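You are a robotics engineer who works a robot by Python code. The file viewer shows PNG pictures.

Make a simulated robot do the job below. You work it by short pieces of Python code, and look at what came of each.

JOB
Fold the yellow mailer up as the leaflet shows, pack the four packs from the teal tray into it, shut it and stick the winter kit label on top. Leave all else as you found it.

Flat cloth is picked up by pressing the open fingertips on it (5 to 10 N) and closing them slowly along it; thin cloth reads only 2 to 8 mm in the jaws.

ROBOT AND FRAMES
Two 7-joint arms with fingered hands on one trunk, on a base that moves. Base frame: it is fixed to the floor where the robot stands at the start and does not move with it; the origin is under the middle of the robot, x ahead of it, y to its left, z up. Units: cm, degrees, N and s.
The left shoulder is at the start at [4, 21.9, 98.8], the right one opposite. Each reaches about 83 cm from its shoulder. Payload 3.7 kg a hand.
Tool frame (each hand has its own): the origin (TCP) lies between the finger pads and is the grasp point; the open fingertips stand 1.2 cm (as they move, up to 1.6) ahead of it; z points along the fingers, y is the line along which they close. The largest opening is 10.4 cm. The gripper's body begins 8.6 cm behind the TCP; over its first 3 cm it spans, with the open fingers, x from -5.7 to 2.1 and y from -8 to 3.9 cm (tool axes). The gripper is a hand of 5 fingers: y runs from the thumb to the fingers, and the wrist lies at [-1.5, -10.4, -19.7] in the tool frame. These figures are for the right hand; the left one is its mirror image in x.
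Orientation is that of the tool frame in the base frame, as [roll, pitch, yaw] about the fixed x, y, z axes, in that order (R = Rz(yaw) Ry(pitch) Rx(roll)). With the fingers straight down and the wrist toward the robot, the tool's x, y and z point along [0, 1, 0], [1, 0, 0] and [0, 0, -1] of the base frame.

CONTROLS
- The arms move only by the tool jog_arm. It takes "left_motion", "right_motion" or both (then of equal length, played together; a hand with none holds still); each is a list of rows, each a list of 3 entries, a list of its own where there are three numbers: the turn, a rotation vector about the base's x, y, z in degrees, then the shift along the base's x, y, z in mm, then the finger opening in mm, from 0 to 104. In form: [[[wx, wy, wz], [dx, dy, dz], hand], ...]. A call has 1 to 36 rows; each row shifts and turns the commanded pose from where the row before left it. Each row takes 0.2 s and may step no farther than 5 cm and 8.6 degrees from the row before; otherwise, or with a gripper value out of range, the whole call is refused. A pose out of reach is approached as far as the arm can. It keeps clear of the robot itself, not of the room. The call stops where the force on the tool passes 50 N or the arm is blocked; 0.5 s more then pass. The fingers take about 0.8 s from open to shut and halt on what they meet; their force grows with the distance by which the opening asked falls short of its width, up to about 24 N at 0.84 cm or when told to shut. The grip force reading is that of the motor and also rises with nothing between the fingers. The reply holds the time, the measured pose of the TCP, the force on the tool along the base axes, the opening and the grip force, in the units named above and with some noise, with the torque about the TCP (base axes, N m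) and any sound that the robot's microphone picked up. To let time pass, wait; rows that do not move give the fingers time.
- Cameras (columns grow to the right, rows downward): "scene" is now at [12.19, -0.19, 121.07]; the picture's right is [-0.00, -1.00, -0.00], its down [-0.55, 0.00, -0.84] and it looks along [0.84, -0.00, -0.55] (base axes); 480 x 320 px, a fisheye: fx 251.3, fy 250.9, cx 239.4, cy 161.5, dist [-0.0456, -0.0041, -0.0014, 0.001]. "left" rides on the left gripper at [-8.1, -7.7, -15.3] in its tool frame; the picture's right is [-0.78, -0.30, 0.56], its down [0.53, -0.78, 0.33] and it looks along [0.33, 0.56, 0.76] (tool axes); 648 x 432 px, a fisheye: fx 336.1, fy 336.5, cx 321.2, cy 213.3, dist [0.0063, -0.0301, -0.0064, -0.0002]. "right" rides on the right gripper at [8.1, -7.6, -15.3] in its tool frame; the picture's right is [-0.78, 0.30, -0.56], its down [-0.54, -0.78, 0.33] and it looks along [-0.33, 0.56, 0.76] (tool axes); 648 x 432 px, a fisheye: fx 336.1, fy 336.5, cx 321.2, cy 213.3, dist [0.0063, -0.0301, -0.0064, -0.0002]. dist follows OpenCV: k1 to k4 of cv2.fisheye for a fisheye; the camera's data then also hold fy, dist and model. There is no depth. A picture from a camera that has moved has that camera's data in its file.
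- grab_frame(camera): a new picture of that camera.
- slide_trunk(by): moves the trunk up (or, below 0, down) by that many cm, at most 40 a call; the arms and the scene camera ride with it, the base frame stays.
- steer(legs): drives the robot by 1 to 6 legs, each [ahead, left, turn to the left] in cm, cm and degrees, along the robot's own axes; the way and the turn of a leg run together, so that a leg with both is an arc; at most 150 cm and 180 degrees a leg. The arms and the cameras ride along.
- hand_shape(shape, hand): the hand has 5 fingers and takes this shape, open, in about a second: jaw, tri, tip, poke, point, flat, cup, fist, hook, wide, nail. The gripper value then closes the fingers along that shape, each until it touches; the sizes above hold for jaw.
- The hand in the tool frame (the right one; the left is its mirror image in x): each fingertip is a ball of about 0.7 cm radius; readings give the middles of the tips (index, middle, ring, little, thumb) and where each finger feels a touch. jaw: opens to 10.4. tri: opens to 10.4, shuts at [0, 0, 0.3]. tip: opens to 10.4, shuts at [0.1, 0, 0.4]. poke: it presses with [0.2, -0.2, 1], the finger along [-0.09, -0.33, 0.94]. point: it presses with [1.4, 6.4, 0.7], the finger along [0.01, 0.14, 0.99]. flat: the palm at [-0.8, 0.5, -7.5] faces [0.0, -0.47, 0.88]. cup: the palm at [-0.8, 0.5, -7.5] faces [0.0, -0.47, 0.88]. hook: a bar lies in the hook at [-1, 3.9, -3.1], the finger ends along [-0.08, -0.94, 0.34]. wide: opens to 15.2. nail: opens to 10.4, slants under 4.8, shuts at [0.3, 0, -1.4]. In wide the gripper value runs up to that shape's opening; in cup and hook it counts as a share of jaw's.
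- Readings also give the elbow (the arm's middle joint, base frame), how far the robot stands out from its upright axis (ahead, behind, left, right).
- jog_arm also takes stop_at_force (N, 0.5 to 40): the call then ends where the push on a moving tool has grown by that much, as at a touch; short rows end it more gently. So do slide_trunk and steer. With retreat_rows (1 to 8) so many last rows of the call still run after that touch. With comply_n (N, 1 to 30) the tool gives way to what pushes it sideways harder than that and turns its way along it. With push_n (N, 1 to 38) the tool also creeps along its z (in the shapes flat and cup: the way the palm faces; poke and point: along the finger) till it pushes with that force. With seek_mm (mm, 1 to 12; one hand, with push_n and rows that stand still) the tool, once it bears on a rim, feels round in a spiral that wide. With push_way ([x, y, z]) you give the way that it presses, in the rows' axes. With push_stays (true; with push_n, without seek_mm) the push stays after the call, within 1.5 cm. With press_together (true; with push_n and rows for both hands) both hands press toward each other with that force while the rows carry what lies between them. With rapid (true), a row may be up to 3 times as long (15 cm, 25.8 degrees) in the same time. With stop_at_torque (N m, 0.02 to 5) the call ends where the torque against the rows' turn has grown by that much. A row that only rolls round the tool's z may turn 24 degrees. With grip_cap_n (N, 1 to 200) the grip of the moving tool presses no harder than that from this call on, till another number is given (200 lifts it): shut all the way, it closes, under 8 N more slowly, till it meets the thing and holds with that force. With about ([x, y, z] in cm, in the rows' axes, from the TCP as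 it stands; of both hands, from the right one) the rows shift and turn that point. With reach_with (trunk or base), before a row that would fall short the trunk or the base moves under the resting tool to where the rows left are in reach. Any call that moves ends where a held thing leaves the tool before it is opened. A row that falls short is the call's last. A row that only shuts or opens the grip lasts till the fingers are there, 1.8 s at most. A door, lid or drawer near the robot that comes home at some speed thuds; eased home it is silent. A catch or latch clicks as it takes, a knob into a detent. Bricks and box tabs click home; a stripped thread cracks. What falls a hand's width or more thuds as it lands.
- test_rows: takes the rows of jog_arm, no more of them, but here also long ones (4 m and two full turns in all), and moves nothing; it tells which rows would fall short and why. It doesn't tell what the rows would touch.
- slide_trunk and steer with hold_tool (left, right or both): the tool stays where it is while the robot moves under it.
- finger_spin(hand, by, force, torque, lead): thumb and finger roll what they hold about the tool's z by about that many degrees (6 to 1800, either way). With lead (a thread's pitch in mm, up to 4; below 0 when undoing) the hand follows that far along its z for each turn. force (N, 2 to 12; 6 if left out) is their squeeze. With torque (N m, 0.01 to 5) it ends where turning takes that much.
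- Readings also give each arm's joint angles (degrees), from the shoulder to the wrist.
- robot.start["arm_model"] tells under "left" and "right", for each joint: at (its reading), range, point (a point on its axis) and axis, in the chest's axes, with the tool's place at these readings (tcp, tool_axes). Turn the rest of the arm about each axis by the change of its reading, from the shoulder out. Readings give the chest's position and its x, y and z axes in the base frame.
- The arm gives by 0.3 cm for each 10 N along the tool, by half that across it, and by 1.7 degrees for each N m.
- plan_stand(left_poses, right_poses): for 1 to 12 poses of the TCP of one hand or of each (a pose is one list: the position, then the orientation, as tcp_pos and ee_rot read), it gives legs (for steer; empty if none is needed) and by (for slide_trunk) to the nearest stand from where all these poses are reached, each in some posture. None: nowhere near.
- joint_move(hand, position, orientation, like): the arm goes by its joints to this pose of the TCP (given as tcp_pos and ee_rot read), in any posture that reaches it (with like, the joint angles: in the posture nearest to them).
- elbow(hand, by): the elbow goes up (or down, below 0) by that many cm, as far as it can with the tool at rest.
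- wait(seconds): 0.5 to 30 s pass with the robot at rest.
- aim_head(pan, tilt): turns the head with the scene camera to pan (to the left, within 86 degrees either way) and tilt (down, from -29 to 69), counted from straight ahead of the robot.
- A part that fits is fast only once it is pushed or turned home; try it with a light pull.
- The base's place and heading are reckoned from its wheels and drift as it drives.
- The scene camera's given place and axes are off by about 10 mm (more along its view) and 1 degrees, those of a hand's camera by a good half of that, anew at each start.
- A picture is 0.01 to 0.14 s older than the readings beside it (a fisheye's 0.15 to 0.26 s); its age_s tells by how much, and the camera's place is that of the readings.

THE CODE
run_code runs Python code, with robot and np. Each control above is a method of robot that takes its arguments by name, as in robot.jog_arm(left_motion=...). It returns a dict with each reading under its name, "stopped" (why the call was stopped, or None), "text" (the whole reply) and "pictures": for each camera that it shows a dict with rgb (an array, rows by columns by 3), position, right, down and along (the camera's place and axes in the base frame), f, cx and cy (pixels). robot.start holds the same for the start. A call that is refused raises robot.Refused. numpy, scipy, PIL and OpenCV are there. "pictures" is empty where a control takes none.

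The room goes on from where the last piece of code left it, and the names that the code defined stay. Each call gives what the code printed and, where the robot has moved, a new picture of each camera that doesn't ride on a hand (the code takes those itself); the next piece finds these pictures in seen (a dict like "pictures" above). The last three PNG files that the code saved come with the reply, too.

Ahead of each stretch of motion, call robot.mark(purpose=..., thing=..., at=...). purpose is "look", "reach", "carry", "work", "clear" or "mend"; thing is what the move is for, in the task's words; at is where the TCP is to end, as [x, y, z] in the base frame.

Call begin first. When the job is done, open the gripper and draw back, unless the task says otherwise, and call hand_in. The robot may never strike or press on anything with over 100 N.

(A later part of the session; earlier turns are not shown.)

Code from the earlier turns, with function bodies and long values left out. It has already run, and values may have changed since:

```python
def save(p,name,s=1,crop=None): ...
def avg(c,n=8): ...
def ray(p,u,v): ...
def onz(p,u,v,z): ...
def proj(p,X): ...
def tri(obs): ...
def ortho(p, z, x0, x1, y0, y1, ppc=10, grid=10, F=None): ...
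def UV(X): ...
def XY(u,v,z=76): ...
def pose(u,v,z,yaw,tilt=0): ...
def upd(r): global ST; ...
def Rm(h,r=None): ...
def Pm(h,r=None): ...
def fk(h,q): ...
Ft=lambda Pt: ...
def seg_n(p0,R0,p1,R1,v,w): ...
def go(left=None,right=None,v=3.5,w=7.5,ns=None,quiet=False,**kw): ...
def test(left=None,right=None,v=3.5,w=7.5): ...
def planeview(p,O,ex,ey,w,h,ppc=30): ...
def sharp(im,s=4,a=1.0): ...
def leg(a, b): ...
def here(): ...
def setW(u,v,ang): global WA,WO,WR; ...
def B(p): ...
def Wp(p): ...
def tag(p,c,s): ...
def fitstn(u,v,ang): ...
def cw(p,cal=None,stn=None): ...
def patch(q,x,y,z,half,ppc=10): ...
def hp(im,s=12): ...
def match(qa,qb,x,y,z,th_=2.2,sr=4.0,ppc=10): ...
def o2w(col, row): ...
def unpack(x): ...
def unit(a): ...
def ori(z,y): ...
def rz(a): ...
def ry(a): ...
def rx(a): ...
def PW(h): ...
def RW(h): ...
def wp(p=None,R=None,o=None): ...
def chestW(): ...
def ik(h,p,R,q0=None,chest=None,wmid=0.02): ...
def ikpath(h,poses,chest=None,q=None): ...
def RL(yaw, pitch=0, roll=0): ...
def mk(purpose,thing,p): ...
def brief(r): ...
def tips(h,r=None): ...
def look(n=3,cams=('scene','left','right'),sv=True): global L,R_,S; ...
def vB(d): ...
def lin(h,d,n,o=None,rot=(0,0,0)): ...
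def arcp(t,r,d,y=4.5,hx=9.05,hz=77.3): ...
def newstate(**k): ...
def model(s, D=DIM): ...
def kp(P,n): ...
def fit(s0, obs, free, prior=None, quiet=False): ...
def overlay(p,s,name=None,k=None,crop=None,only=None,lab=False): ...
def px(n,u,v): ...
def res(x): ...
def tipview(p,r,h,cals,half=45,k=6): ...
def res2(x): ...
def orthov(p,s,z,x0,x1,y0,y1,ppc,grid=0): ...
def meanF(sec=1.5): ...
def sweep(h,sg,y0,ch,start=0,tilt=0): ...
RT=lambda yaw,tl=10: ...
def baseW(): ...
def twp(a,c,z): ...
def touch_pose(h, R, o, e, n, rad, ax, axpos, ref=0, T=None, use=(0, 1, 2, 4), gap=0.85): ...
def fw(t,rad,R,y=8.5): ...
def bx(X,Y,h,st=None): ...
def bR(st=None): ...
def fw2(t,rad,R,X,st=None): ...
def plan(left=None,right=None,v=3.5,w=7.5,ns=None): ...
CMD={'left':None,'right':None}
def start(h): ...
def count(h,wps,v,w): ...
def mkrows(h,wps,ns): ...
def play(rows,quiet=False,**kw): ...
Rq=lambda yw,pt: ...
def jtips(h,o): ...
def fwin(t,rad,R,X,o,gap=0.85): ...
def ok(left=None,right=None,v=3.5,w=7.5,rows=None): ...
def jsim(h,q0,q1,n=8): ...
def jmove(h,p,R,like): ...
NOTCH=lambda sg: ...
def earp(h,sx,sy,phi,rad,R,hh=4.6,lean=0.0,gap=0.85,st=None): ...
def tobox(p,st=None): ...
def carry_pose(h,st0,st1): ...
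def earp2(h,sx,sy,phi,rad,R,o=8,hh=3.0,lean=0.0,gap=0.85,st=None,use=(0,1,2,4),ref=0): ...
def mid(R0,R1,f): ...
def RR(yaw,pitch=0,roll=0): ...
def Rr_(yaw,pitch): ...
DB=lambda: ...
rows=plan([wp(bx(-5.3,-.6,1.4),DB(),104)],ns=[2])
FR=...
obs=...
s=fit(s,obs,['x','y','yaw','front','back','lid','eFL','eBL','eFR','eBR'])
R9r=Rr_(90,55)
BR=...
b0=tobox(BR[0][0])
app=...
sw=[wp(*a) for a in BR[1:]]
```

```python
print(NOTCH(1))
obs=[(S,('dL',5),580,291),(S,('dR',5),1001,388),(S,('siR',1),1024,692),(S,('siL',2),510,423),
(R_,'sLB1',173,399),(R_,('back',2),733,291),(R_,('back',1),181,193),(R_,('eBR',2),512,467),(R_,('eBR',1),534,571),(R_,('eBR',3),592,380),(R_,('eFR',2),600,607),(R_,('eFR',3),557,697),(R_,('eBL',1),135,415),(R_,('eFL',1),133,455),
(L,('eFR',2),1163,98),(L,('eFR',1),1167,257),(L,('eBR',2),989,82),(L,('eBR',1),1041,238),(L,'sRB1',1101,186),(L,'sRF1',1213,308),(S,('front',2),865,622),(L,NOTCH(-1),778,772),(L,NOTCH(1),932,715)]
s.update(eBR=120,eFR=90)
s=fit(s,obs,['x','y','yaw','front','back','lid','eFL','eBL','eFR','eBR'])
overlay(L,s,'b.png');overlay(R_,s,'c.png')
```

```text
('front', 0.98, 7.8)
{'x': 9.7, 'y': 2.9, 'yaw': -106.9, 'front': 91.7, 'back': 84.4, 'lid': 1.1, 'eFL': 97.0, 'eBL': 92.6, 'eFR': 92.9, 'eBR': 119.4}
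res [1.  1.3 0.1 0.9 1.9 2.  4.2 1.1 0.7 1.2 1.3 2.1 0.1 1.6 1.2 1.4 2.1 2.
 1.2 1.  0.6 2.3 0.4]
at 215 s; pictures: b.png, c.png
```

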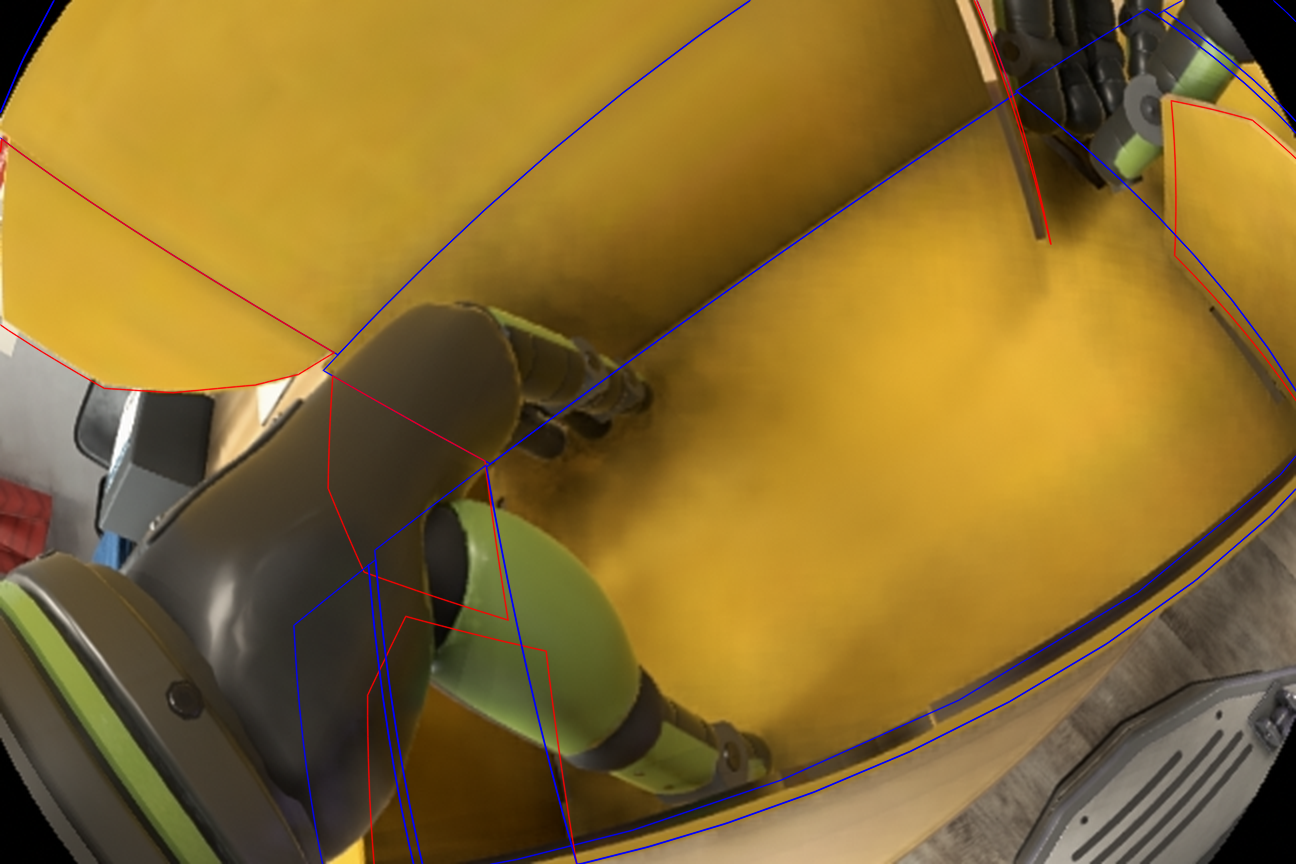

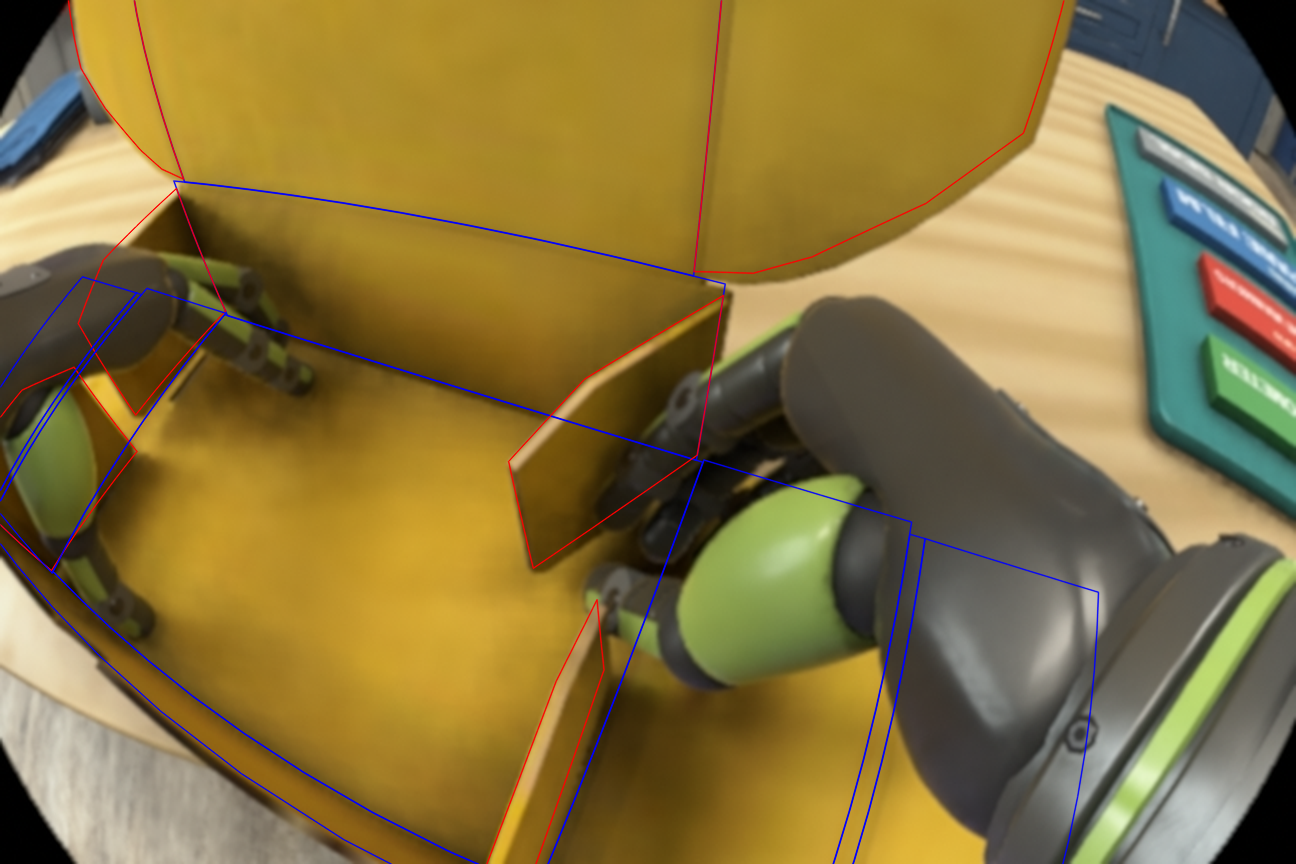

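```python
def RP(yaw,pitch,roll=0): return rz(yaw)*ry(pitch)*rx(roll)*ori([1,0,0],[0,0,1])
def sidep(sx,tip,pitch,o,Y,yaw,st=None):
    # pose with the middle fingertip at (|X|,h)=tip ; sx=+1 right hand/right wall
    h='right' if sx>0 else 'left'
    R=bR(st)*RP(sx*yaw,pitch); v=rz((st or s)['yaw']).inv().apply(R.apply(jtips(h,o)[1]))
    return bx(sx*tip[0]-v[0],Y,tip[1]-v[2],st),R,o
def ontop(psi,r,gap=0.85):
    t=np.radians(psi); a=t/2
    top=np.array([12.1,7.85])+0.6*np.array([-np.sin(a),np.cos(a)])
    return top+r*np.array([-np.sin(t),np.cos(t)])+gap*np.array([np.cos(t),np.sin(t)])
def pinchp(sx,tip,th,Y,st=None):
    d=np.array(tip)-np.array(th); L_=np.hypot(*d)
    # middle tip is 0.2 further along z than the thumb
    pitch=np.degrees(np.arctan2(-d[0],d[1]))-np.degrees(np.arctan2(0.2,L_)); o=max((L_-1.45)*10,0)
    return sidep(sx,tip,pitch,o,Y,90,st),pitch,o
UP=[((25.3,-3.8),25,90,-7.8,80),((25.0,2.0),25,85,-7.8,80),((23.0,6.8),28,75,-7.5,82),((19.9,9.8),35,70,-5.5,86),((16.1,11.9),40,70,-3,90),((12.9,12.7),42,72,-1.4,90),(ontop(30,4.7),44,76,-1.2,90),(ontop(60,4.7),46,74,-1.2,90)]
U=[sidep(1,*a) for a in UP]
for a,u in zip(UP,U):
    T=tobox(u[0]+u[1].apply(jtips('right',u[2]))); print(np.round(a[0],1),'ring',T[2].round(1),'thumb',T[4].round(1),'W ring x %.1f little x %.1f'%((u[0]+u[1].apply(jtips('right',u[2])))[2,0],(u[0]+u[1].apply([-5.8,5,-4]))[0]))
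RO=[]
for psi,th in ((75,(12.95,4.8)),(90,(12.85,4.6)),(105,(12.85,4.5)),(120,(12.85,4.4)),(135,(12.85,4.2)),(150,(12.85,4.0)),(165,(12.85,3.6)),(178,(12.85,3.3))):
    a,pt,o=pinchp(1,ontop(psi,4.7),th,-1.2); RO.append(a); print(psi,ontop(psi,4.7).round(1),round(pt),round(o),tobox(a[0]).round(1))
pre=sidep(1,(30.6,-3.2),25,90,-8.2,80)
Rr0=RW('right')
A=[(bx(14.8,2.7,3.5),Rr0,8),(bx(24,-.5,6),mid(Rr0,pre[1],.45),12),(bx(32.5,-7.5,3),mid(Rr0,pre[1],.9),40),pre,U[0]]
ikpath('right',[(p,R) for p,R,o in A+U[1:]+RO])
test(right=[wp(*a) for a in A+U[1:]+RO])
```

```text
[25.3 -3.8] ring [25.9 -4.7 -3.5] thumb [ 29.6  -8.1 -13.2] W ring x -2.3 little x -1.3
[25.  2.] ring [25.6 -4.7  2.3] thumb [29.1 -8.1 -6.9] W ring x -2.2 little x -1.1
[23.   6.8] ring [23.6 -4.5  7.1] thumb [27.2 -7.8 -1. ] W ring x -1.4 little x -0.0
[19.9  9.8] ring [20.3 -2.6 10.1] thumb [24.8 -5.7  3. ] W ring x 1.4 little x 3.2
[16.1 11.9] ring [16.4 -0.3 12.3] thumb [21.7 -3.   5.6] W ring x 4.8 little x 6.9
[12.9 12.7] ring [13.2  1.4 13.1] thumb [18.8 -1.4  6.4] W ring x 7.2 little x 9.4
[10.3 12.9] ring [10.6  1.6 13.3] thumb [16.8 -1.2  6.6] W ring x 8.2 little x 10.3
[ 8.2 11.5] ring [ 8.4  1.6 11.8] thumb [14.7 -1.2  5.5] W ring x 8.8 little x 11.0
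75 [ 7.4 10.4] 43 64 [10.4 -1.2  7.8]
90 [7.  9.1] 51 60 [10.1 -1.2  7.1]
105 [6.9 7.8] 59 54 [10.  -1.2  6.5]
120 [7.1 6.5] 68 47 [10.1 -1.2  5.8]
135 [7.6 5.4] 75 39 [10.3 -1.2  5.1]
150 [8.4 4.4] 83 30 [10.7 -1.2  4.5]
165 [9.5 3.6] 86 19 [11.2 -1.2  4. ]
178 [10.5  3.2] 88 9 [11.7 -1.2  3.6]
[  8.  -12.   80.6] [  7.  55. -44. 118.  12. -38.  91.] err 0.00 elbow [-25. -42. 102.] wrist [ -5. -22.  96.]
[  2.3 -19.9  83.2] [-31.  61. -14. 108.  17.  20.  56.] err 0.00 elbow [-35. -45. 106.] wrist [-13. -35.  90.]
[ -6.9 -26.   80.2] [-21.  61. -32.  74.   8.  79.  35.] err 0.00 elbow [-33. -44. 105.] wrist [-17. -46.  80.]
[ -7.7 -26.2  69.4] [ 10.  33. -52.  10.  -2. 115.  28.] err 0.53 elbow [-23. -33.  94.] wrist [-17. -47.  69.]
[ -5.7 -21.3  68.8] [  7.  34. -52.  24.  -1. 103.  27.] err 0.01 elbow [-24. -33.  94.] wrist [-14. -42.  68.]
[ -5.6 -20.9  74.9] [ -3.  50. -49.  59.   4.  86.  27.] err 0.00 elbow [-29. -40.  99.] wrist [-14. -41.  74.]
[ -4.8 -19.1  80.2] [ -5.  62. -50.  80.   9.  73.  27.] err 0.00 elbow [-29. -44. 104.] wrist [-13. -40.  80.]
[ -2.1 -17.1  83.8] [  2.  69. -52.  92.   6.  60.  34.] err 0.00 elbow [-27. -46. 108.] wrist [ -9. -38.  87.]
[  1.3 -14.5  86.1] [ 13.  68. -54.  96.  -3.  52.  47.] err 0.00 elbow [-25. -46. 108.] wrist [ -4. -36.  91.]
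[  3.7 -12.1  87. ] [ 18.  66. -55.  98.  -8.  46.  54.] err 0.00 elbow [-23. -45. 107.] wrist [ -1. -33.  92.]
[ 4.6 -9.9 87.2] [ 21.  64. -56. 100. -13.  40.  59.] err 0.00 elbow [-22. -45. 107.] wrist [ -0. -31.  93.]
[ 5.2 -7.9 85.9] [ 23.  60. -58. 100. -18.  36.  63.] err 0.00 elbow [-21. -44. 105.] wrist [  1. -29.  93.]
[ 5.6 -6.7 85. ] [ 21.  57. -56.  96. -18.  38.  60.] err 0.00 elbow [-21. -42. 104.] wrist [  1. -28.  91.]
[ 5.7 -6.4 84.3] [ 27.  58. -62. 100. -26.  31.  70.] err 0.00 elbow [-20. -43. 105.] wrist [  1. -27.  93.]
[ 5.7 -6.3 83.6] [ 37.  60. -73. 104. -39.  24.  86.] err 0.00 elbow [-18. -43. 107.] wrist [  2. -25.  95.]
[ 5.7 -6.4 83. ] [ 50.  60. -86. 107. -57.  20. 108.] err 0.00 elbow [-15. -43. 110.] wrist [  2. -23.  97.]
[ 5.6 -6.6 82.3] [ 52.  58. -86. 108. -82.  24. 134.] err 0.00 elbow [-14. -43. 110.] wrist [  3. -21.  99.]
[ 5.5 -6.9 81.7] [  37.   53.  -65.  109. -101.   42.  147.] err 0.00 elbow [-16. -41. 105.] wrist [  3. -20. 100.]
[ 5.4 -7.4 81.1] [  25.   47.  -47.  109. -109.   56.  146.] err 0.00 elbow [-18. -39. 101.] wrist [  3. -19. 100.]
[ 5.2 -7.9 80.7] [  19.   42.  -38.  109. -113.   63.  144.] err 0.00 elbow [-20. -37.  98.] wrist [  3. -19. 100.]
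right hand would fall short: row 4 (row 4: joint 6 at its end (1 is at the shoulder); short by 0.8 cm and 1.0 degrees; another posture of the arm reaches the last pose; with reach_with the robot looks for a place from which the rows are in reach)
right fingertips at the last pose, as now bent (base frame): [[107.9, 14.5, 80.4], [106.2, 14.1, 80.4], [104.6, 13.6, 80.8], [103.2, 13.1, 82.0], [106.7, 16.6, 80.4]]
at 217 s; pictures: scene
```

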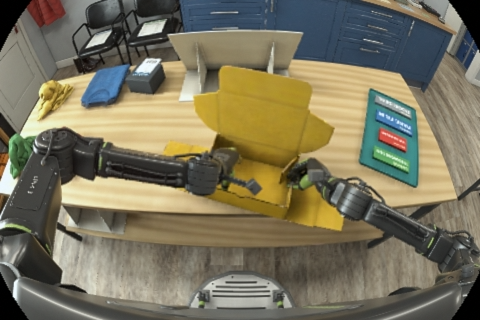

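```python
def sidei(sx,tip,pitch,yaw,roll,o,st=None):
    h='right' if sx>0 else 'left'
    R=bR(st)*RP(sx*yaw,pitch,sx*roll)
    return bx(sx*tip[0],tip[1],tip[2],st)-R.apply(jtips(h,o)[0]),R,o
UPI=[((25.4,-5.8,-2.8),20,65,55,70),((25.0,-5.8,2.0),22,67,50,70),((23.2,-5.6,6.8),27,73,35,70),((19.9,-4.6,9.9),34,82,15,70)]
U1=[sidei(1,*a) for a in UPI]+U[4:]
pre=sidei(1,(30.6,-7.3,-2.8),20,65,55,70)
for u in [pre]+U1[:5]:
    P=u[0]+u[1].apply([[-5.8,6,-4],[-4.25,4.4,-1.4],[-5.8,3,-9],[0,-4.3,.2]]); print(P[:,0].round(1),(P[:,2]-77).round(1))
A=[(bx(14.8,2.7,3.5),Rr0,8),(bx(23,-1.5,6.5),mid(Rr0,pre[1],.45),20),(bx(31.0,-9.5,4.5),mid(Rr0,pre[1],.9),60),pre,U1[0]]
for u in A:
    P=u[0]+u[1].apply(jtips('right',u[2])); print(tobox(u[0]).round(1),P[:,0].round(1),(P[:,2]-77).round(1))
ikpath('right',[(p,R) for p,R,o in A+U1[1:]+RO])
print(ok(right=[wp(*a) for a in A+U1[1:]+RO]))
```

```text
[ -6.   -5.9 -11.4 -12.4] [-5.1 -5.7 -5.  -7.6]
[-3.1 -3.  -8.4 -9.5] [-5.1 -5.7 -5.  -7.6]
[-2.4 -2.5 -7.5 -9.3] [ 0.3 -0.5  0.4 -3.3]
[ 0.1 -0.5 -4.4 -7.9] [7.  5.4 7.1 0.5]
[ 4.1  3.   1.  -3.9] [12.6 10.2 13.   3.2]
[7.1 5.9 5.4 0.6] [16.3 13.4 17.2  5.7]
[14.8  2.7  3.5] [9.3 9.  8.7 8.3 7. ] [3.7 2.6 2.1 2.3 3.4]
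[23.  -1.5  6.5] [3.4 3.4 3.2 2.7 0.1] [7.3 6.  5.2 5.1 6. ]
[31.  -9.5  4.5] [ -5.3  -5.   -4.8  -5.3 -11.1] [6.8 5.5 4.4 3.9 2.7]
[ 30.5 -10.7  -5.4] [ -6.1  -5.7  -5.5  -5.9 -12.3] [-2.6 -4.  -5.  -5.7 -7.6]
[25.3 -9.2 -5.4] [-3.2 -2.7 -2.5 -3.  -9.4] [-2.6 -4.  -5.  -5.7 -7.6]
[  8.  -12.   80.6] [  7.  55. -44. 118.  12. -38.  91.] err 0.00 elbow [-25. -42. 102.] wrist [ -5. -22.  96.]
[  1.6 -18.6  83.6] [-39.  45.  -2. 121.   7.  -6.  77.] err 0.00 elbow [-42. -40. 102.] wrist [-16. -29.  93.]
[ -8.3 -24.   81.6] [-52.  25.  13. 102. -10.  42.  83.] err 0.00 elbow [-50. -31. 102.] wrist [-28. -35.  83.]
[ -9.3 -23.2  71.8] [-36.  23.   1.  72.  -4.  61.  71.] err 0.00 elbow [-45. -29.  96.] wrist [-29. -34.  72.]
[ -6.4 -18.6  71.8] [-33.  26. -12.  76.   9.  55.  59.] err 0.00 elbow [-43. -31.  96.] wrist [-26. -29.  72.]
[ -6.2 -18.7  76.4] [-35.  41. -23.  88.  28.  53.  43.] err 0.00 elbow [-42. -37. 100.] wrist [-25. -30.  76.]
[ -5.1 -18.3  80.8] [-23.  62. -43.  96.  41.  57.  25.] err 0.00 elbow [-34. -44. 106.] wrist [-21. -34.  81.]
[ -2.  -17.   83.8] [ -5.  70. -52.  98.  23.  53.  30.] err 0.00 elbow [-29. -46. 109.] wrist [-12. -37.  86.]
[  1.3 -14.5  86.1] [ 14.  69. -56.  96.  -2.  52.  46.] err 0.00 elbow [-25. -46. 108.] wrist [ -4. -36.  91.]
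[  3.7 -12.1  87. ] [ 19.  66. -57.  98.  -7.  46.  53.] err 0.00 elbow [-23. -45. 107.] wrist [ -1. -33.  92.]
[ 4.6 -9.9 87.2] [ 21.  64. -57. 100. -12.  40.  59.] err 0.00 elbow [-22. -45. 107.] wrist [ -0. -31.  93.]
[ 5.2 -7.9 85.9] [ 23.  61. -59. 100. -17.  36.  62.] err 0.00 elbow [-21. -44. 106.] wrist [  1. -29.  93.]
[ 5.6 -6.7 85. ] [ 21.  57. -57.  96. -17.  38.  60.] err 0.00 elbow [-21. -42. 104.] wrist [  1. -28.  91.]
[ 5.7 -6.4 84.3] [ 27.  58. -63. 100. -26.  31.  70.] err 0.00 elbow [-20. -43. 105.] wrist [  1. -27.  93.]
[ 5.7 -6.3 83.6] [ 37.  60. -73. 104. -39.  24.  86.] err 0.00 elbow [-18. -43. 107.] wrist [  2. -25.  95.]
[ 5.7 -6.4 83. ] [ 50.  60. -86. 107. -57.  20. 108.] err 0.00 elbow [-15. -43. 110.] wrist [  2. -23.  97.]
[ 5.6 -6.6 82.3] [ 52.  58. -86. 108. -82.  24. 134.] err 0.00 elbow [-14. -43. 110.] wrist [  3. -21.  99.]
[ 5.5 -6.9 81.7] [  37.   53.  -65.  109. -101.   42.  147.] err 0.00 elbow [-16. -41. 105.] wrist [  3. -20. 100.]
[ 5.4 -7.4 81.1] [  25.   47.  -47.  109. -109.   56.  146.] err 0.00 elbow [-18. -39. 101.] wrist [  3. -19. 100.]
[ 5.2 -7.9 80.7] [  19.   42.  -38.  109. -113.   63.  144.] err 0.00 elbow [-20. -37.  98.] wrist [  3. -19. 100.]
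True
at 219 s; pictures: scene
```

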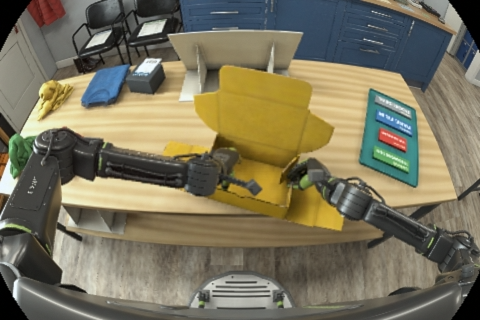

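```python
UPI=[((25.4,-5.3,-2.8),20,65,55,70),((25.0,-5.3,2.0),22,67,50,70),((23.2,-5.2,6.8),27,73,35,70),((19.9,-4.4,9.9),34,82,15,70)]
pre=sidei(1,(30.6,-6.8,-2.8),20,65,55,70)
A=[(bx(14.8,2.7,3.5),Rr0,8),(bx(23,-1.5,6.8),mid(Rr0,pre[1],.45),20),(bx(31.0,-9.3,4.0),mid(Rr0,pre[1],.9),60),pre]
w_=[wp(*a) for a in A]
if ok(right=w_):
    mk('reach','right side panel of the mailer',pre[0])
    r=go(right=w_,ns=[2,4,5,4])
look()
```

```text
t=224.1 stopped=None
 l p=[10.81  7.98 78.29] z=[ 0.03 -0.01 -1.  ] y=[ 0.96 -0.29  0.03] F=[ 0.8  1.7 20.6] w=9.3 g=0.0 q=[  69   26 -110  104   20  -61   89] el=[ -2.  39. 110.]
 r p=[ -9.03 -23.48  71.9 ] z=[ 0.62  0.71 -0.34] y=[ 0.74 -0.4   0.54] F=[-0.3 -0.1 -0.6] w=7.1 g=0.0 q=[-34  13  16  72 -25  64  84] el=[-45. -24.  94.]
 ! left_still pressing with: 22
 ! left_touch: [-, [1.07, 6.2, 1.08], -, -, [-0.42, -6.34, 0.81]]
at 225 s; pictures: scene, a.png, b.png, c.png
```

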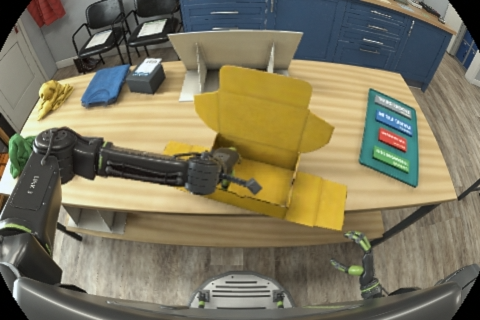

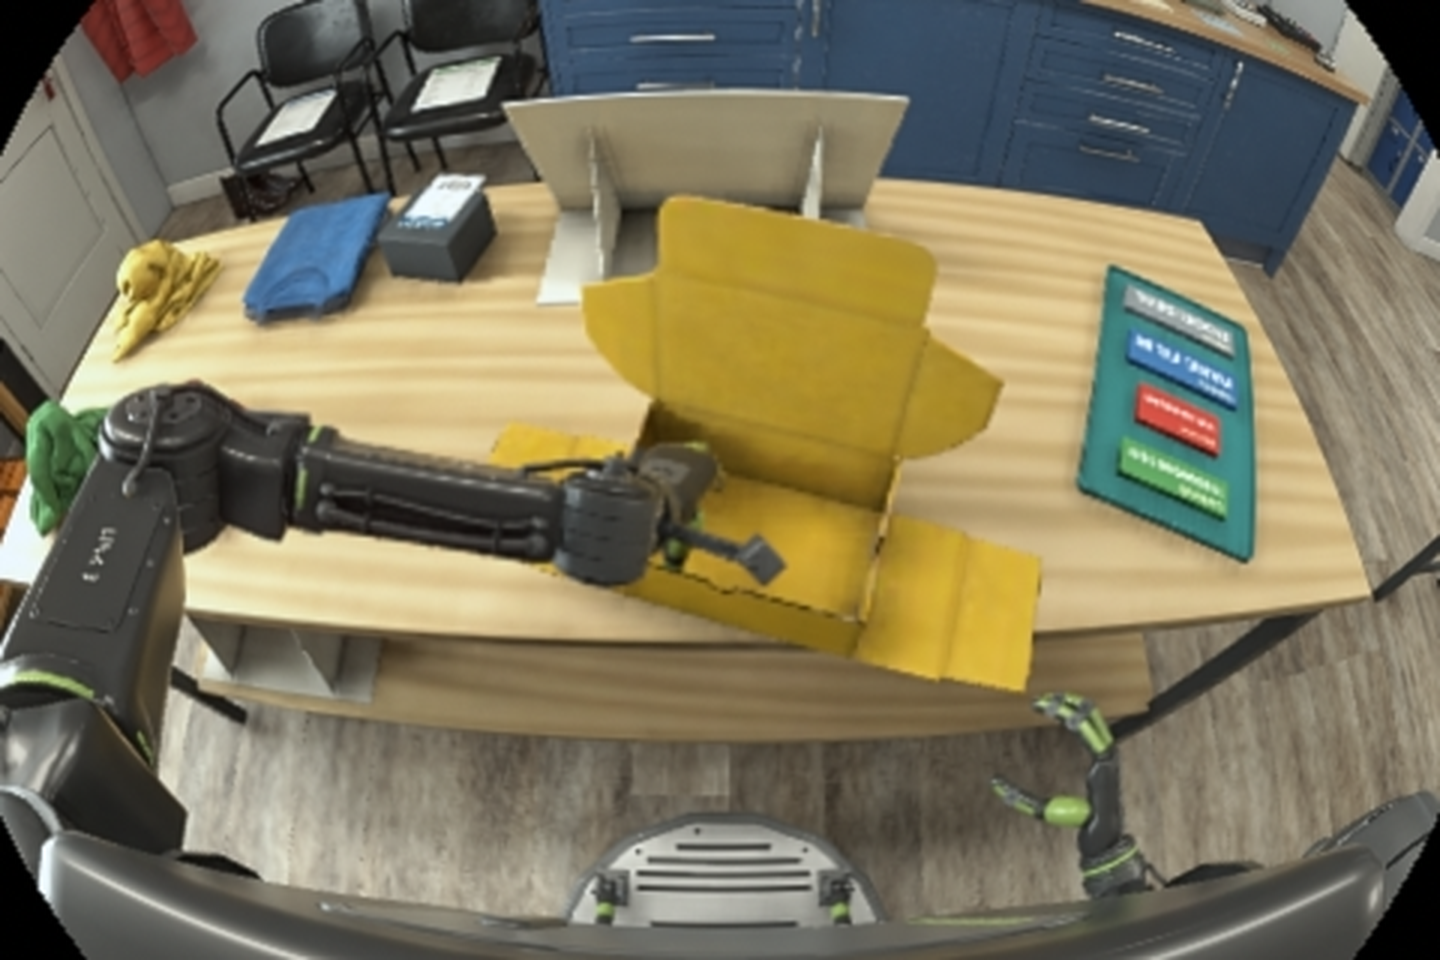

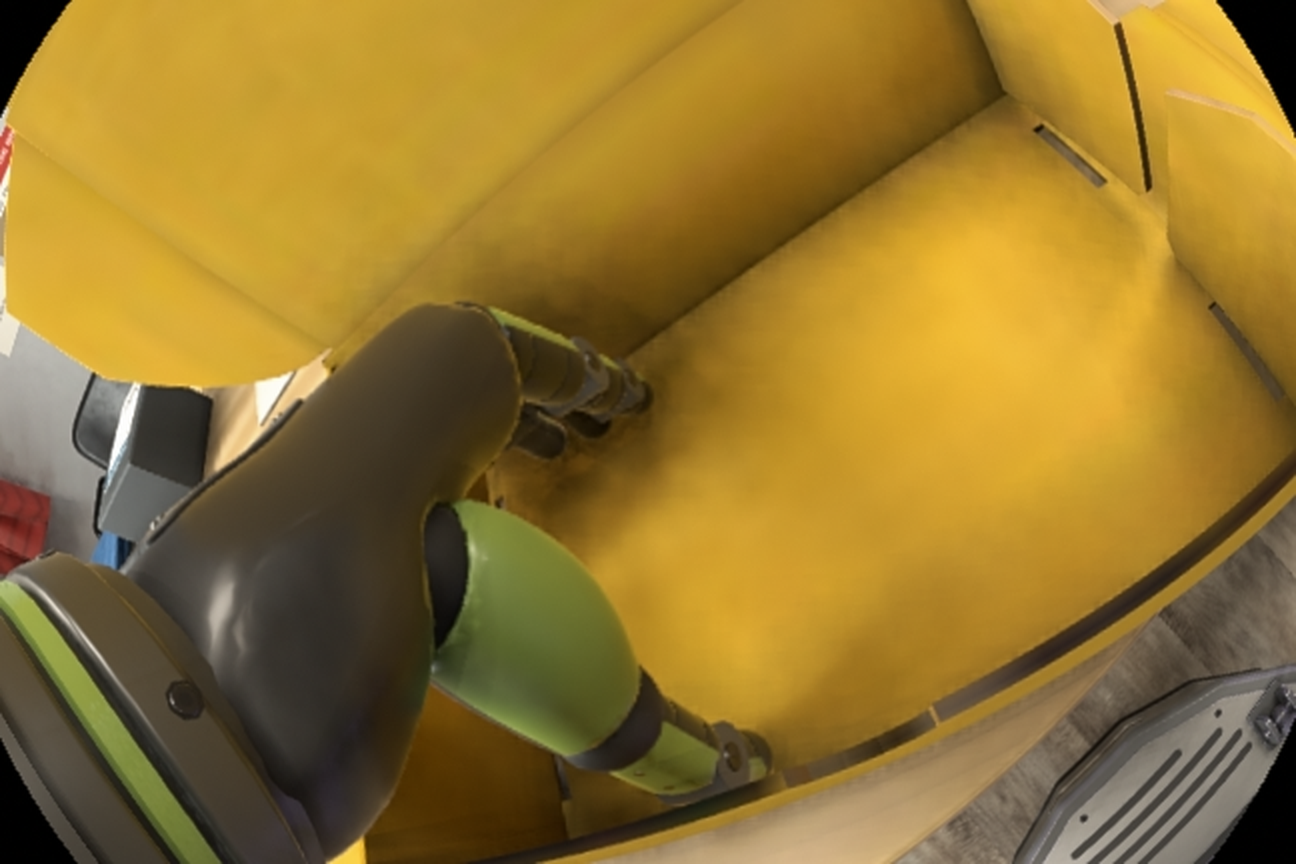

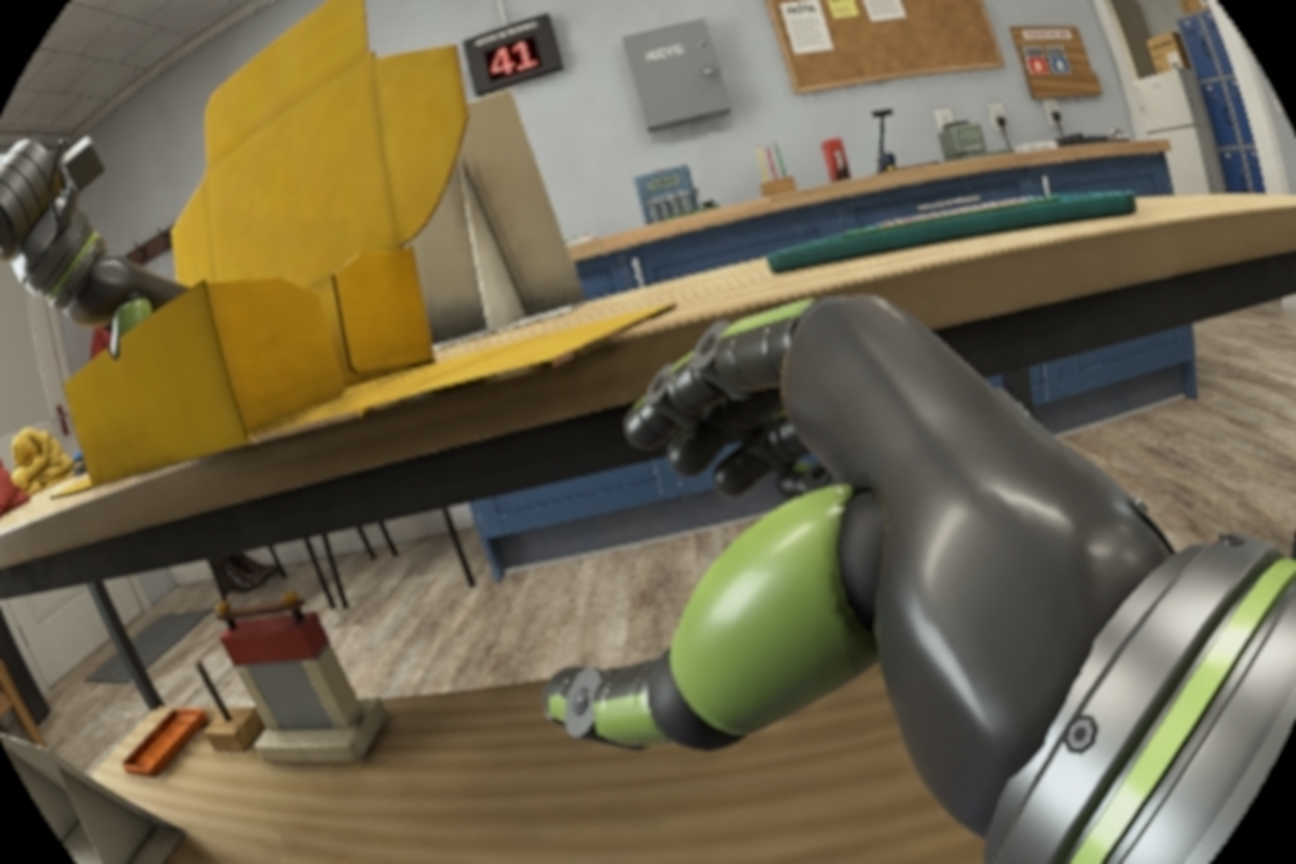

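```python
obs=[(S,('dL',5),583,286),(S,('dR',5),1002,383),(S,('siR',1),1024,691),(S,('siR',2),1040,557),(S,('siL',2),510,423),(S,('front',2),865,622),
(L,('eFR',2),1168,92),(L,('eFR',1),1169,249),(L,('eBR',2),1117,23),(L,('eBR',1),1148,190),(L,'sRB1',1101,183),(L,'sRB0',1038,127),(L,'sRF1',1213,305),
(R_,('front',2),205,283),(R_,('back',2),412,247),(R_,('siR',1),550,365),(R_,('siR',2),675,306),(R_,('eBR',2),334,275)]
s.update(eBR=90)
s=fit(s,obs,['x','y','yaw','front','back','lid','eFR','eBR'])
overlay(R_,s,'c.png')
U=[sidep(1,*a) for a in UP]
U1=[sidei(1,*a) for a in UPI]+U[4:]
w_=[wp(*a) for a in U1]
print(ok(right=w_),len(plan(right=w_)['right']))
```

```text
{'x': 9.8, 'y': 2.9, 'yaw': -106.8, 'front': 91.2, 'back': 82.6, 'lid': 1.9, 'eFR': 92.5, 'eBR': 90.7}
res [1.1 1.  0.2 0.5 1.  0.6 0.4 0.3 0.6 0.5 0.2 0.4 0.5 0.6 1.6 0.4 1.2 0.9]
True 18
at 227 s; pictures: scene, c.png
```

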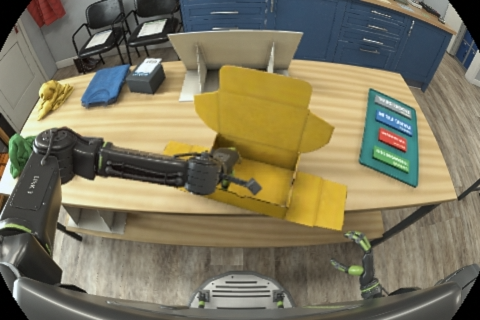

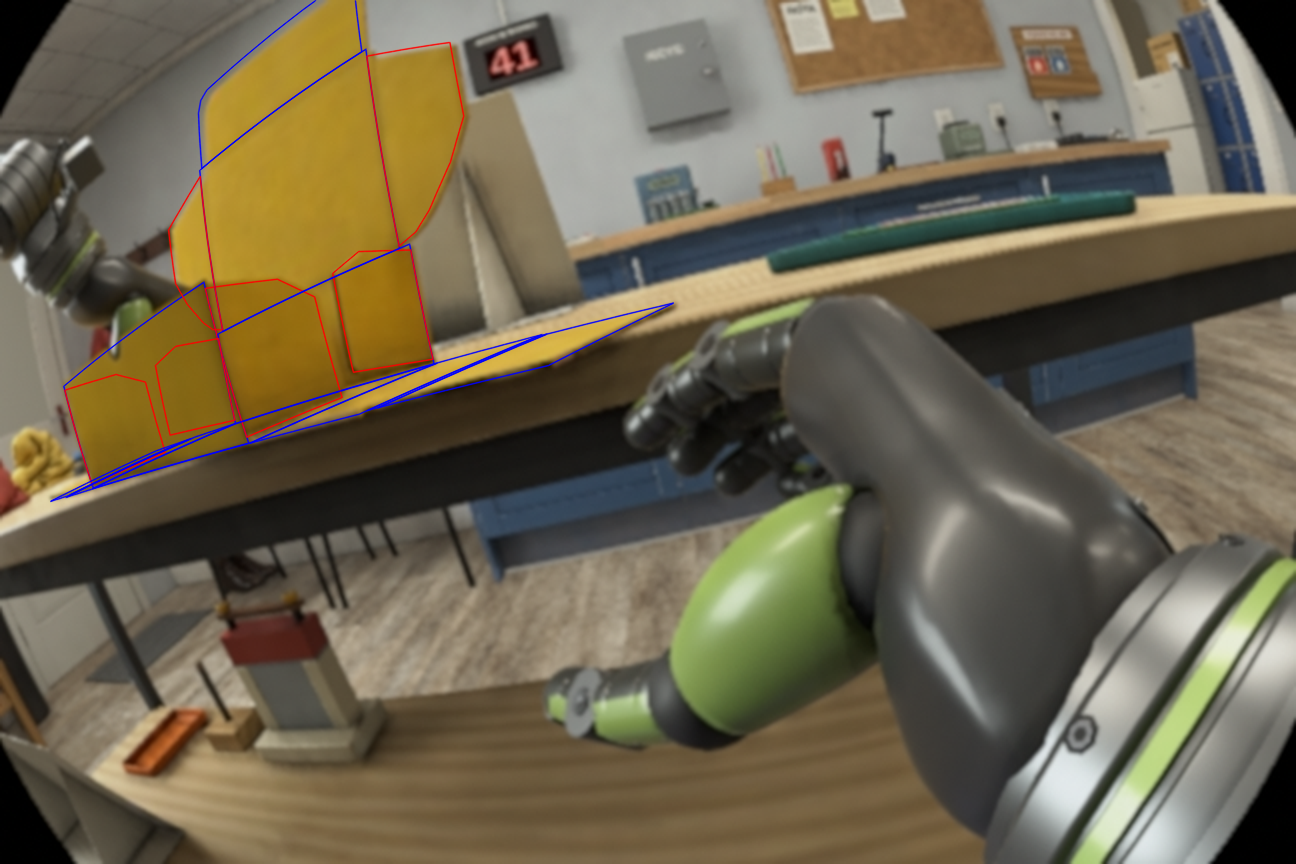

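```python
mk('work','right side wall of the mailer',U1[-2][0])
r=go(right=w_[:5],v=1.8,w=6)
if not r['stopped'] and np.linalg.norm(r['right_ft_force'])<5:
    r=go(right=w_[5:7],v=1.2,stop_at_force=9)
look()
```

```text
t=231.9 stopped=None
 l p=[10.83  7.94 78.29] z=[ 0.03 -0.   -1.  ] y=[ 0.96 -0.29  0.03] F=[-1.   2.9 22.7] w=9.31 g=0.1 q=[  69   26 -110  104   20  -61   89] el=[ -3.  39. 109.]
 r p=[  1.69 -14.36  86.01] z=[ 0.23  0.73 -0.64] y=[0.19 0.61 0.77] F=[ 0.4 -1.2 -1.3] w=7.05 g=0.2 q=[-11  45  -7  96 -44  63  78] el=[-31. -39.  98.]
 ! left_still pressing with: 22
 ! left_touch: [-, [0.94, 6.14, 1.14], -, -, [-0.45, -6.55, 0.63]]
 ! right_touch: [[0.93, 4.46, 1.17], -, -, -, -]
t=234.7 stopped=None
 l p=[10.85  7.96 78.32] z=[ 0.03 -0.01 -1.  ] y=[ 0.96 -0.29  0.03] F=[-1.8  3.2 23.7] w=9.32 g=0.2 q=[  69   26 -110  104   20  -61   89] el=[ -2.  39. 110.]
 r p=[ 4.82 -9.54 87.27] z=[ 0.22  0.69 -0.69] y=[0.2  0.66 0.72] F=[-0.2 -1.3  0.6] w=7.6 g=0.0 q=[ -2  45 -16 100 -52  53  87] el=[-28. -39.  98.]
 ! left_still pressing with: 22
 ! left_touch: [-, [0.87, 6.21, 1.2], -, -, [-0.5, -6.45, 0.83]]
 ! right_touch: [[1.08, 4.97, 1.13], -, -, -, -]
at 235 s; pictures: scene, a.png, b.png, c.png
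```

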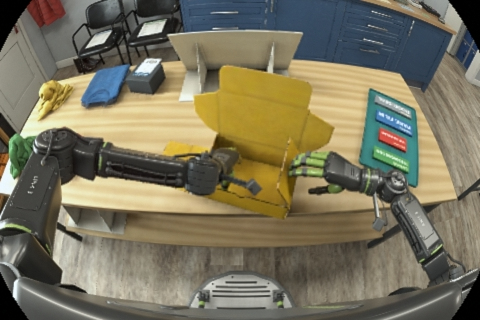

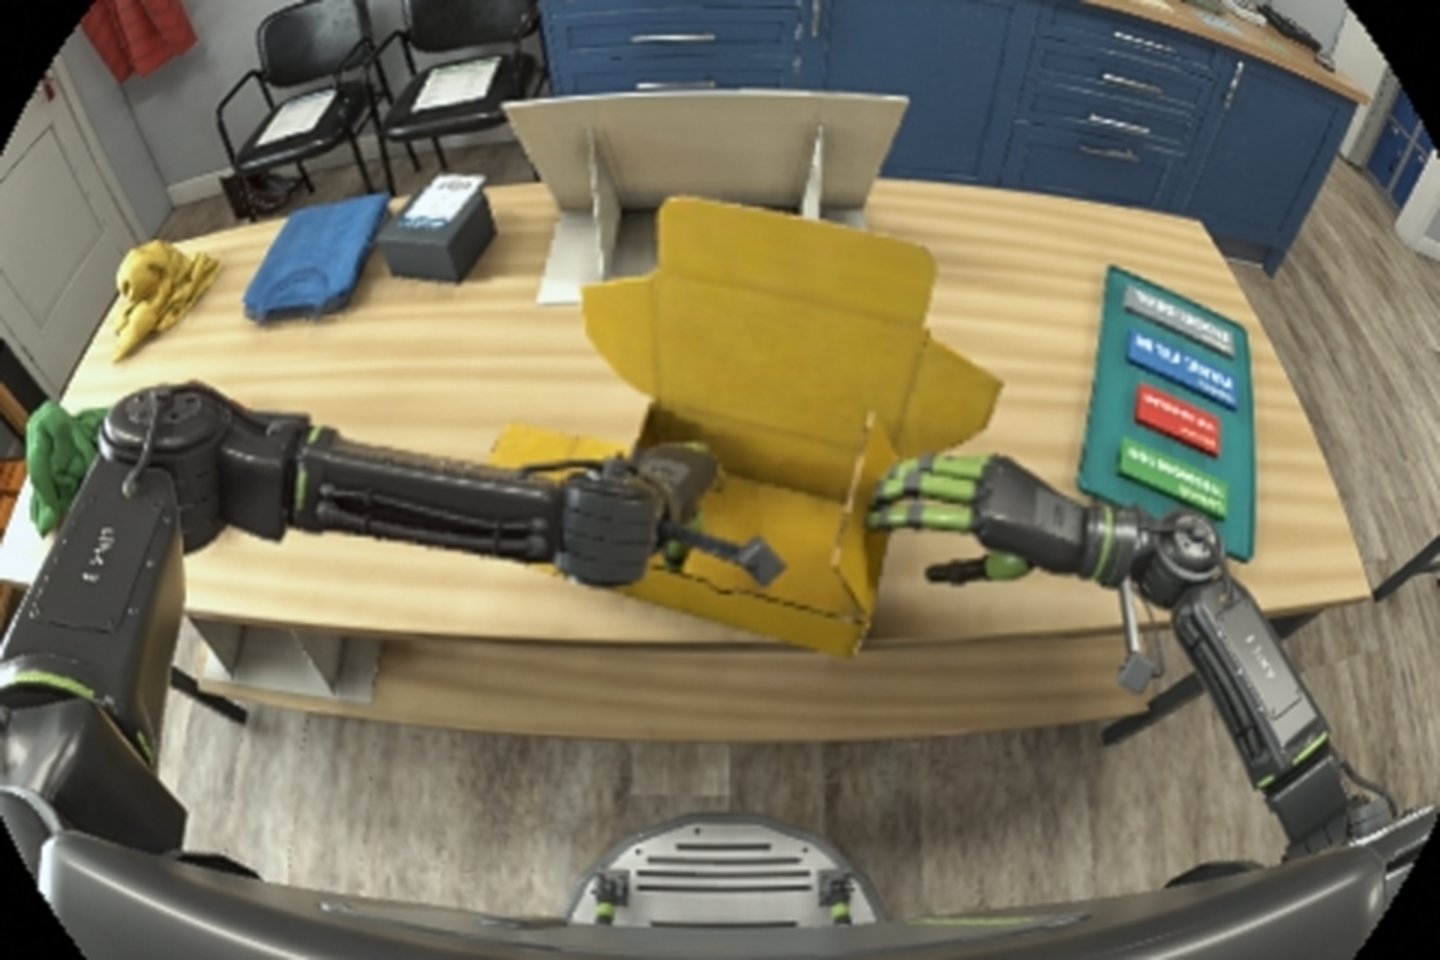

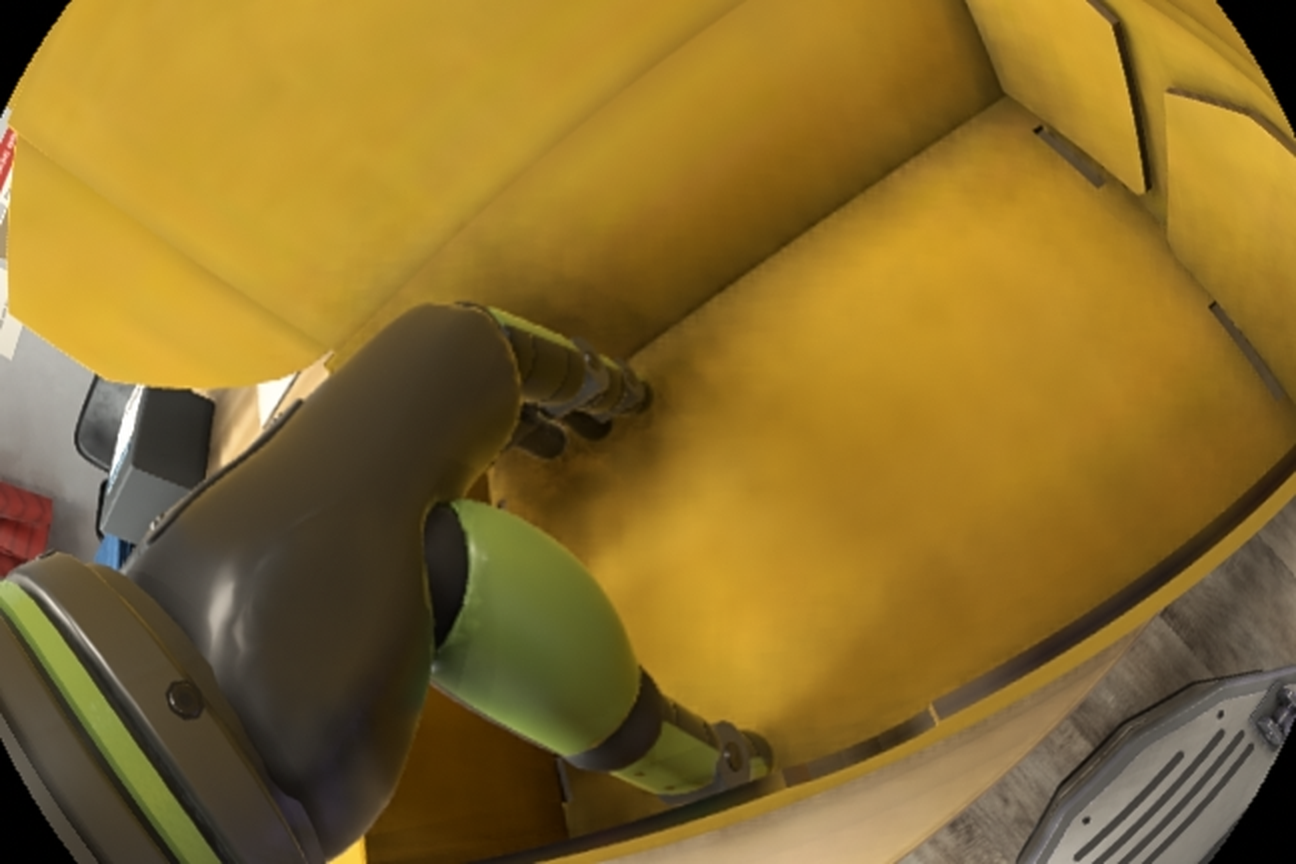

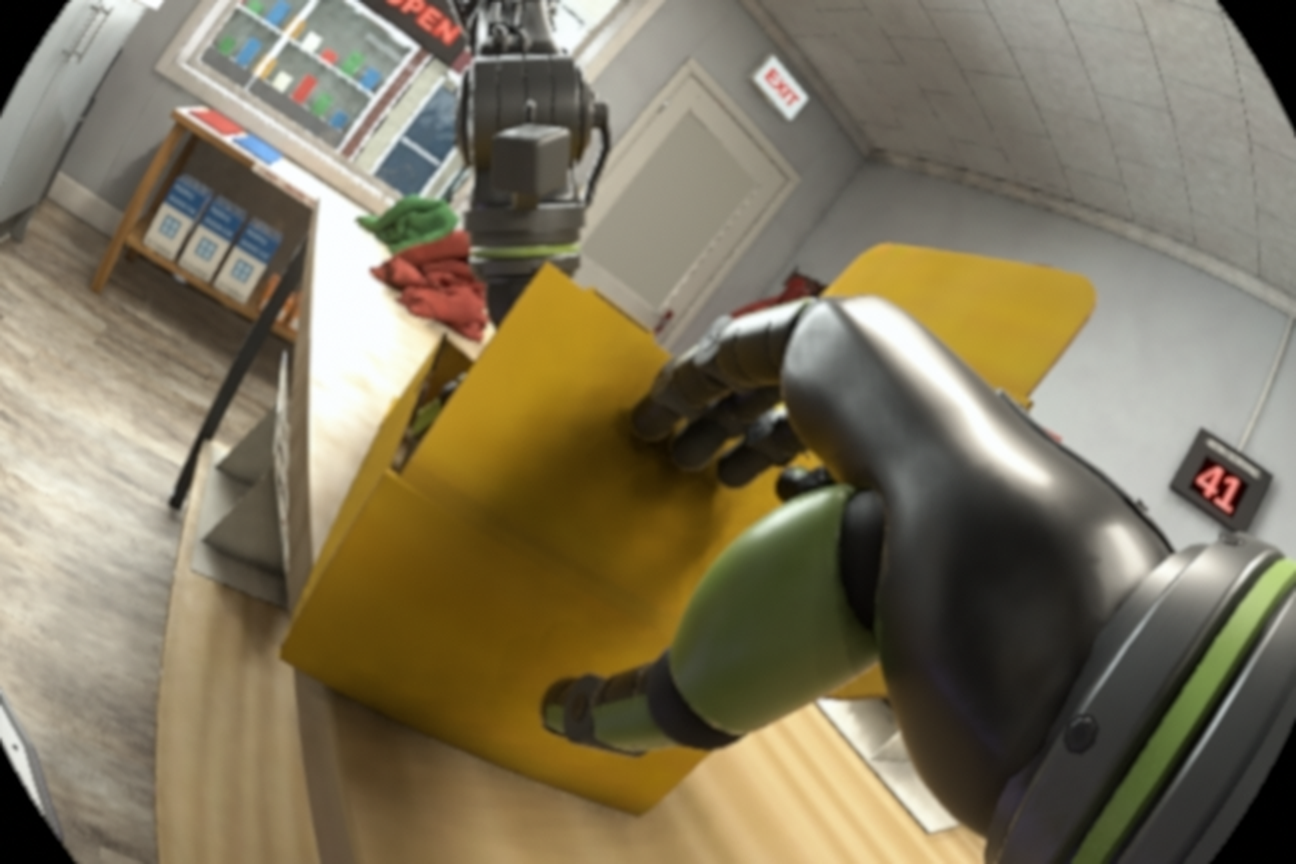

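```python
def rollpath(sx,Y=-1.2):
    out=[]
    for psi,th in ((75,(13.0,4.8)),(90,(12.9,4.6)),(105,(12.9,4.5)),(120,(12.9,4.4)),(135,(12.9,4.2)),(150,(12.9,4.0)),(165,(12.9,3.6)),(178,(12.9,3.3))):
        out.append(pinchp(sx,ontop(psi,4.7),th,Y)[0])
    return out
RO=rollpath(1)
w2=[wp(*a) for a in [U[7]]+RO[:5]]
if ok(right=w2):
    mk('work','inner panel of the right side wall',RO[-1][0])
    r=go(right=w2,v=1.0,w=4.5,stop_at_force=9)
look()
```

```text
t=241.1 stopped=None
 l p=[10.83  7.97 78.29] z=[ 0.03 -0.01 -1.  ] y=[ 0.96 -0.29  0.03] F=[-1.7  2.1 21.4] w=9.28 g=0.1 q=[  69   26 -110  104   20  -61   89] el=[ -2.  39. 110.]
 r p=[ 6.02 -6.59 82.21] z=[ 0.08  0.23 -0.97] y=[0.28 0.93 0.25] F=[-1.1 -1.   4.3] w=4.07 g=5.3 q=[ 21  49 -44 108 -98  47 135] el=[-20. -40. 101.]
 ! left_still pressing with: 22
 ! left_touch: [-, [0.89, 6.21, 1.13], -, -, [-0.37, -6.37, 0.76]]
 ! right_touch: [[0.64, 2.16, 0.69], [-1.06, 2.22, 0.68], [-2.7, 1.88, 0.33], -, [-0.03, -2.04, 0.32]]
at 242 s; pictures: scene, a.png, b.png, c.png
```

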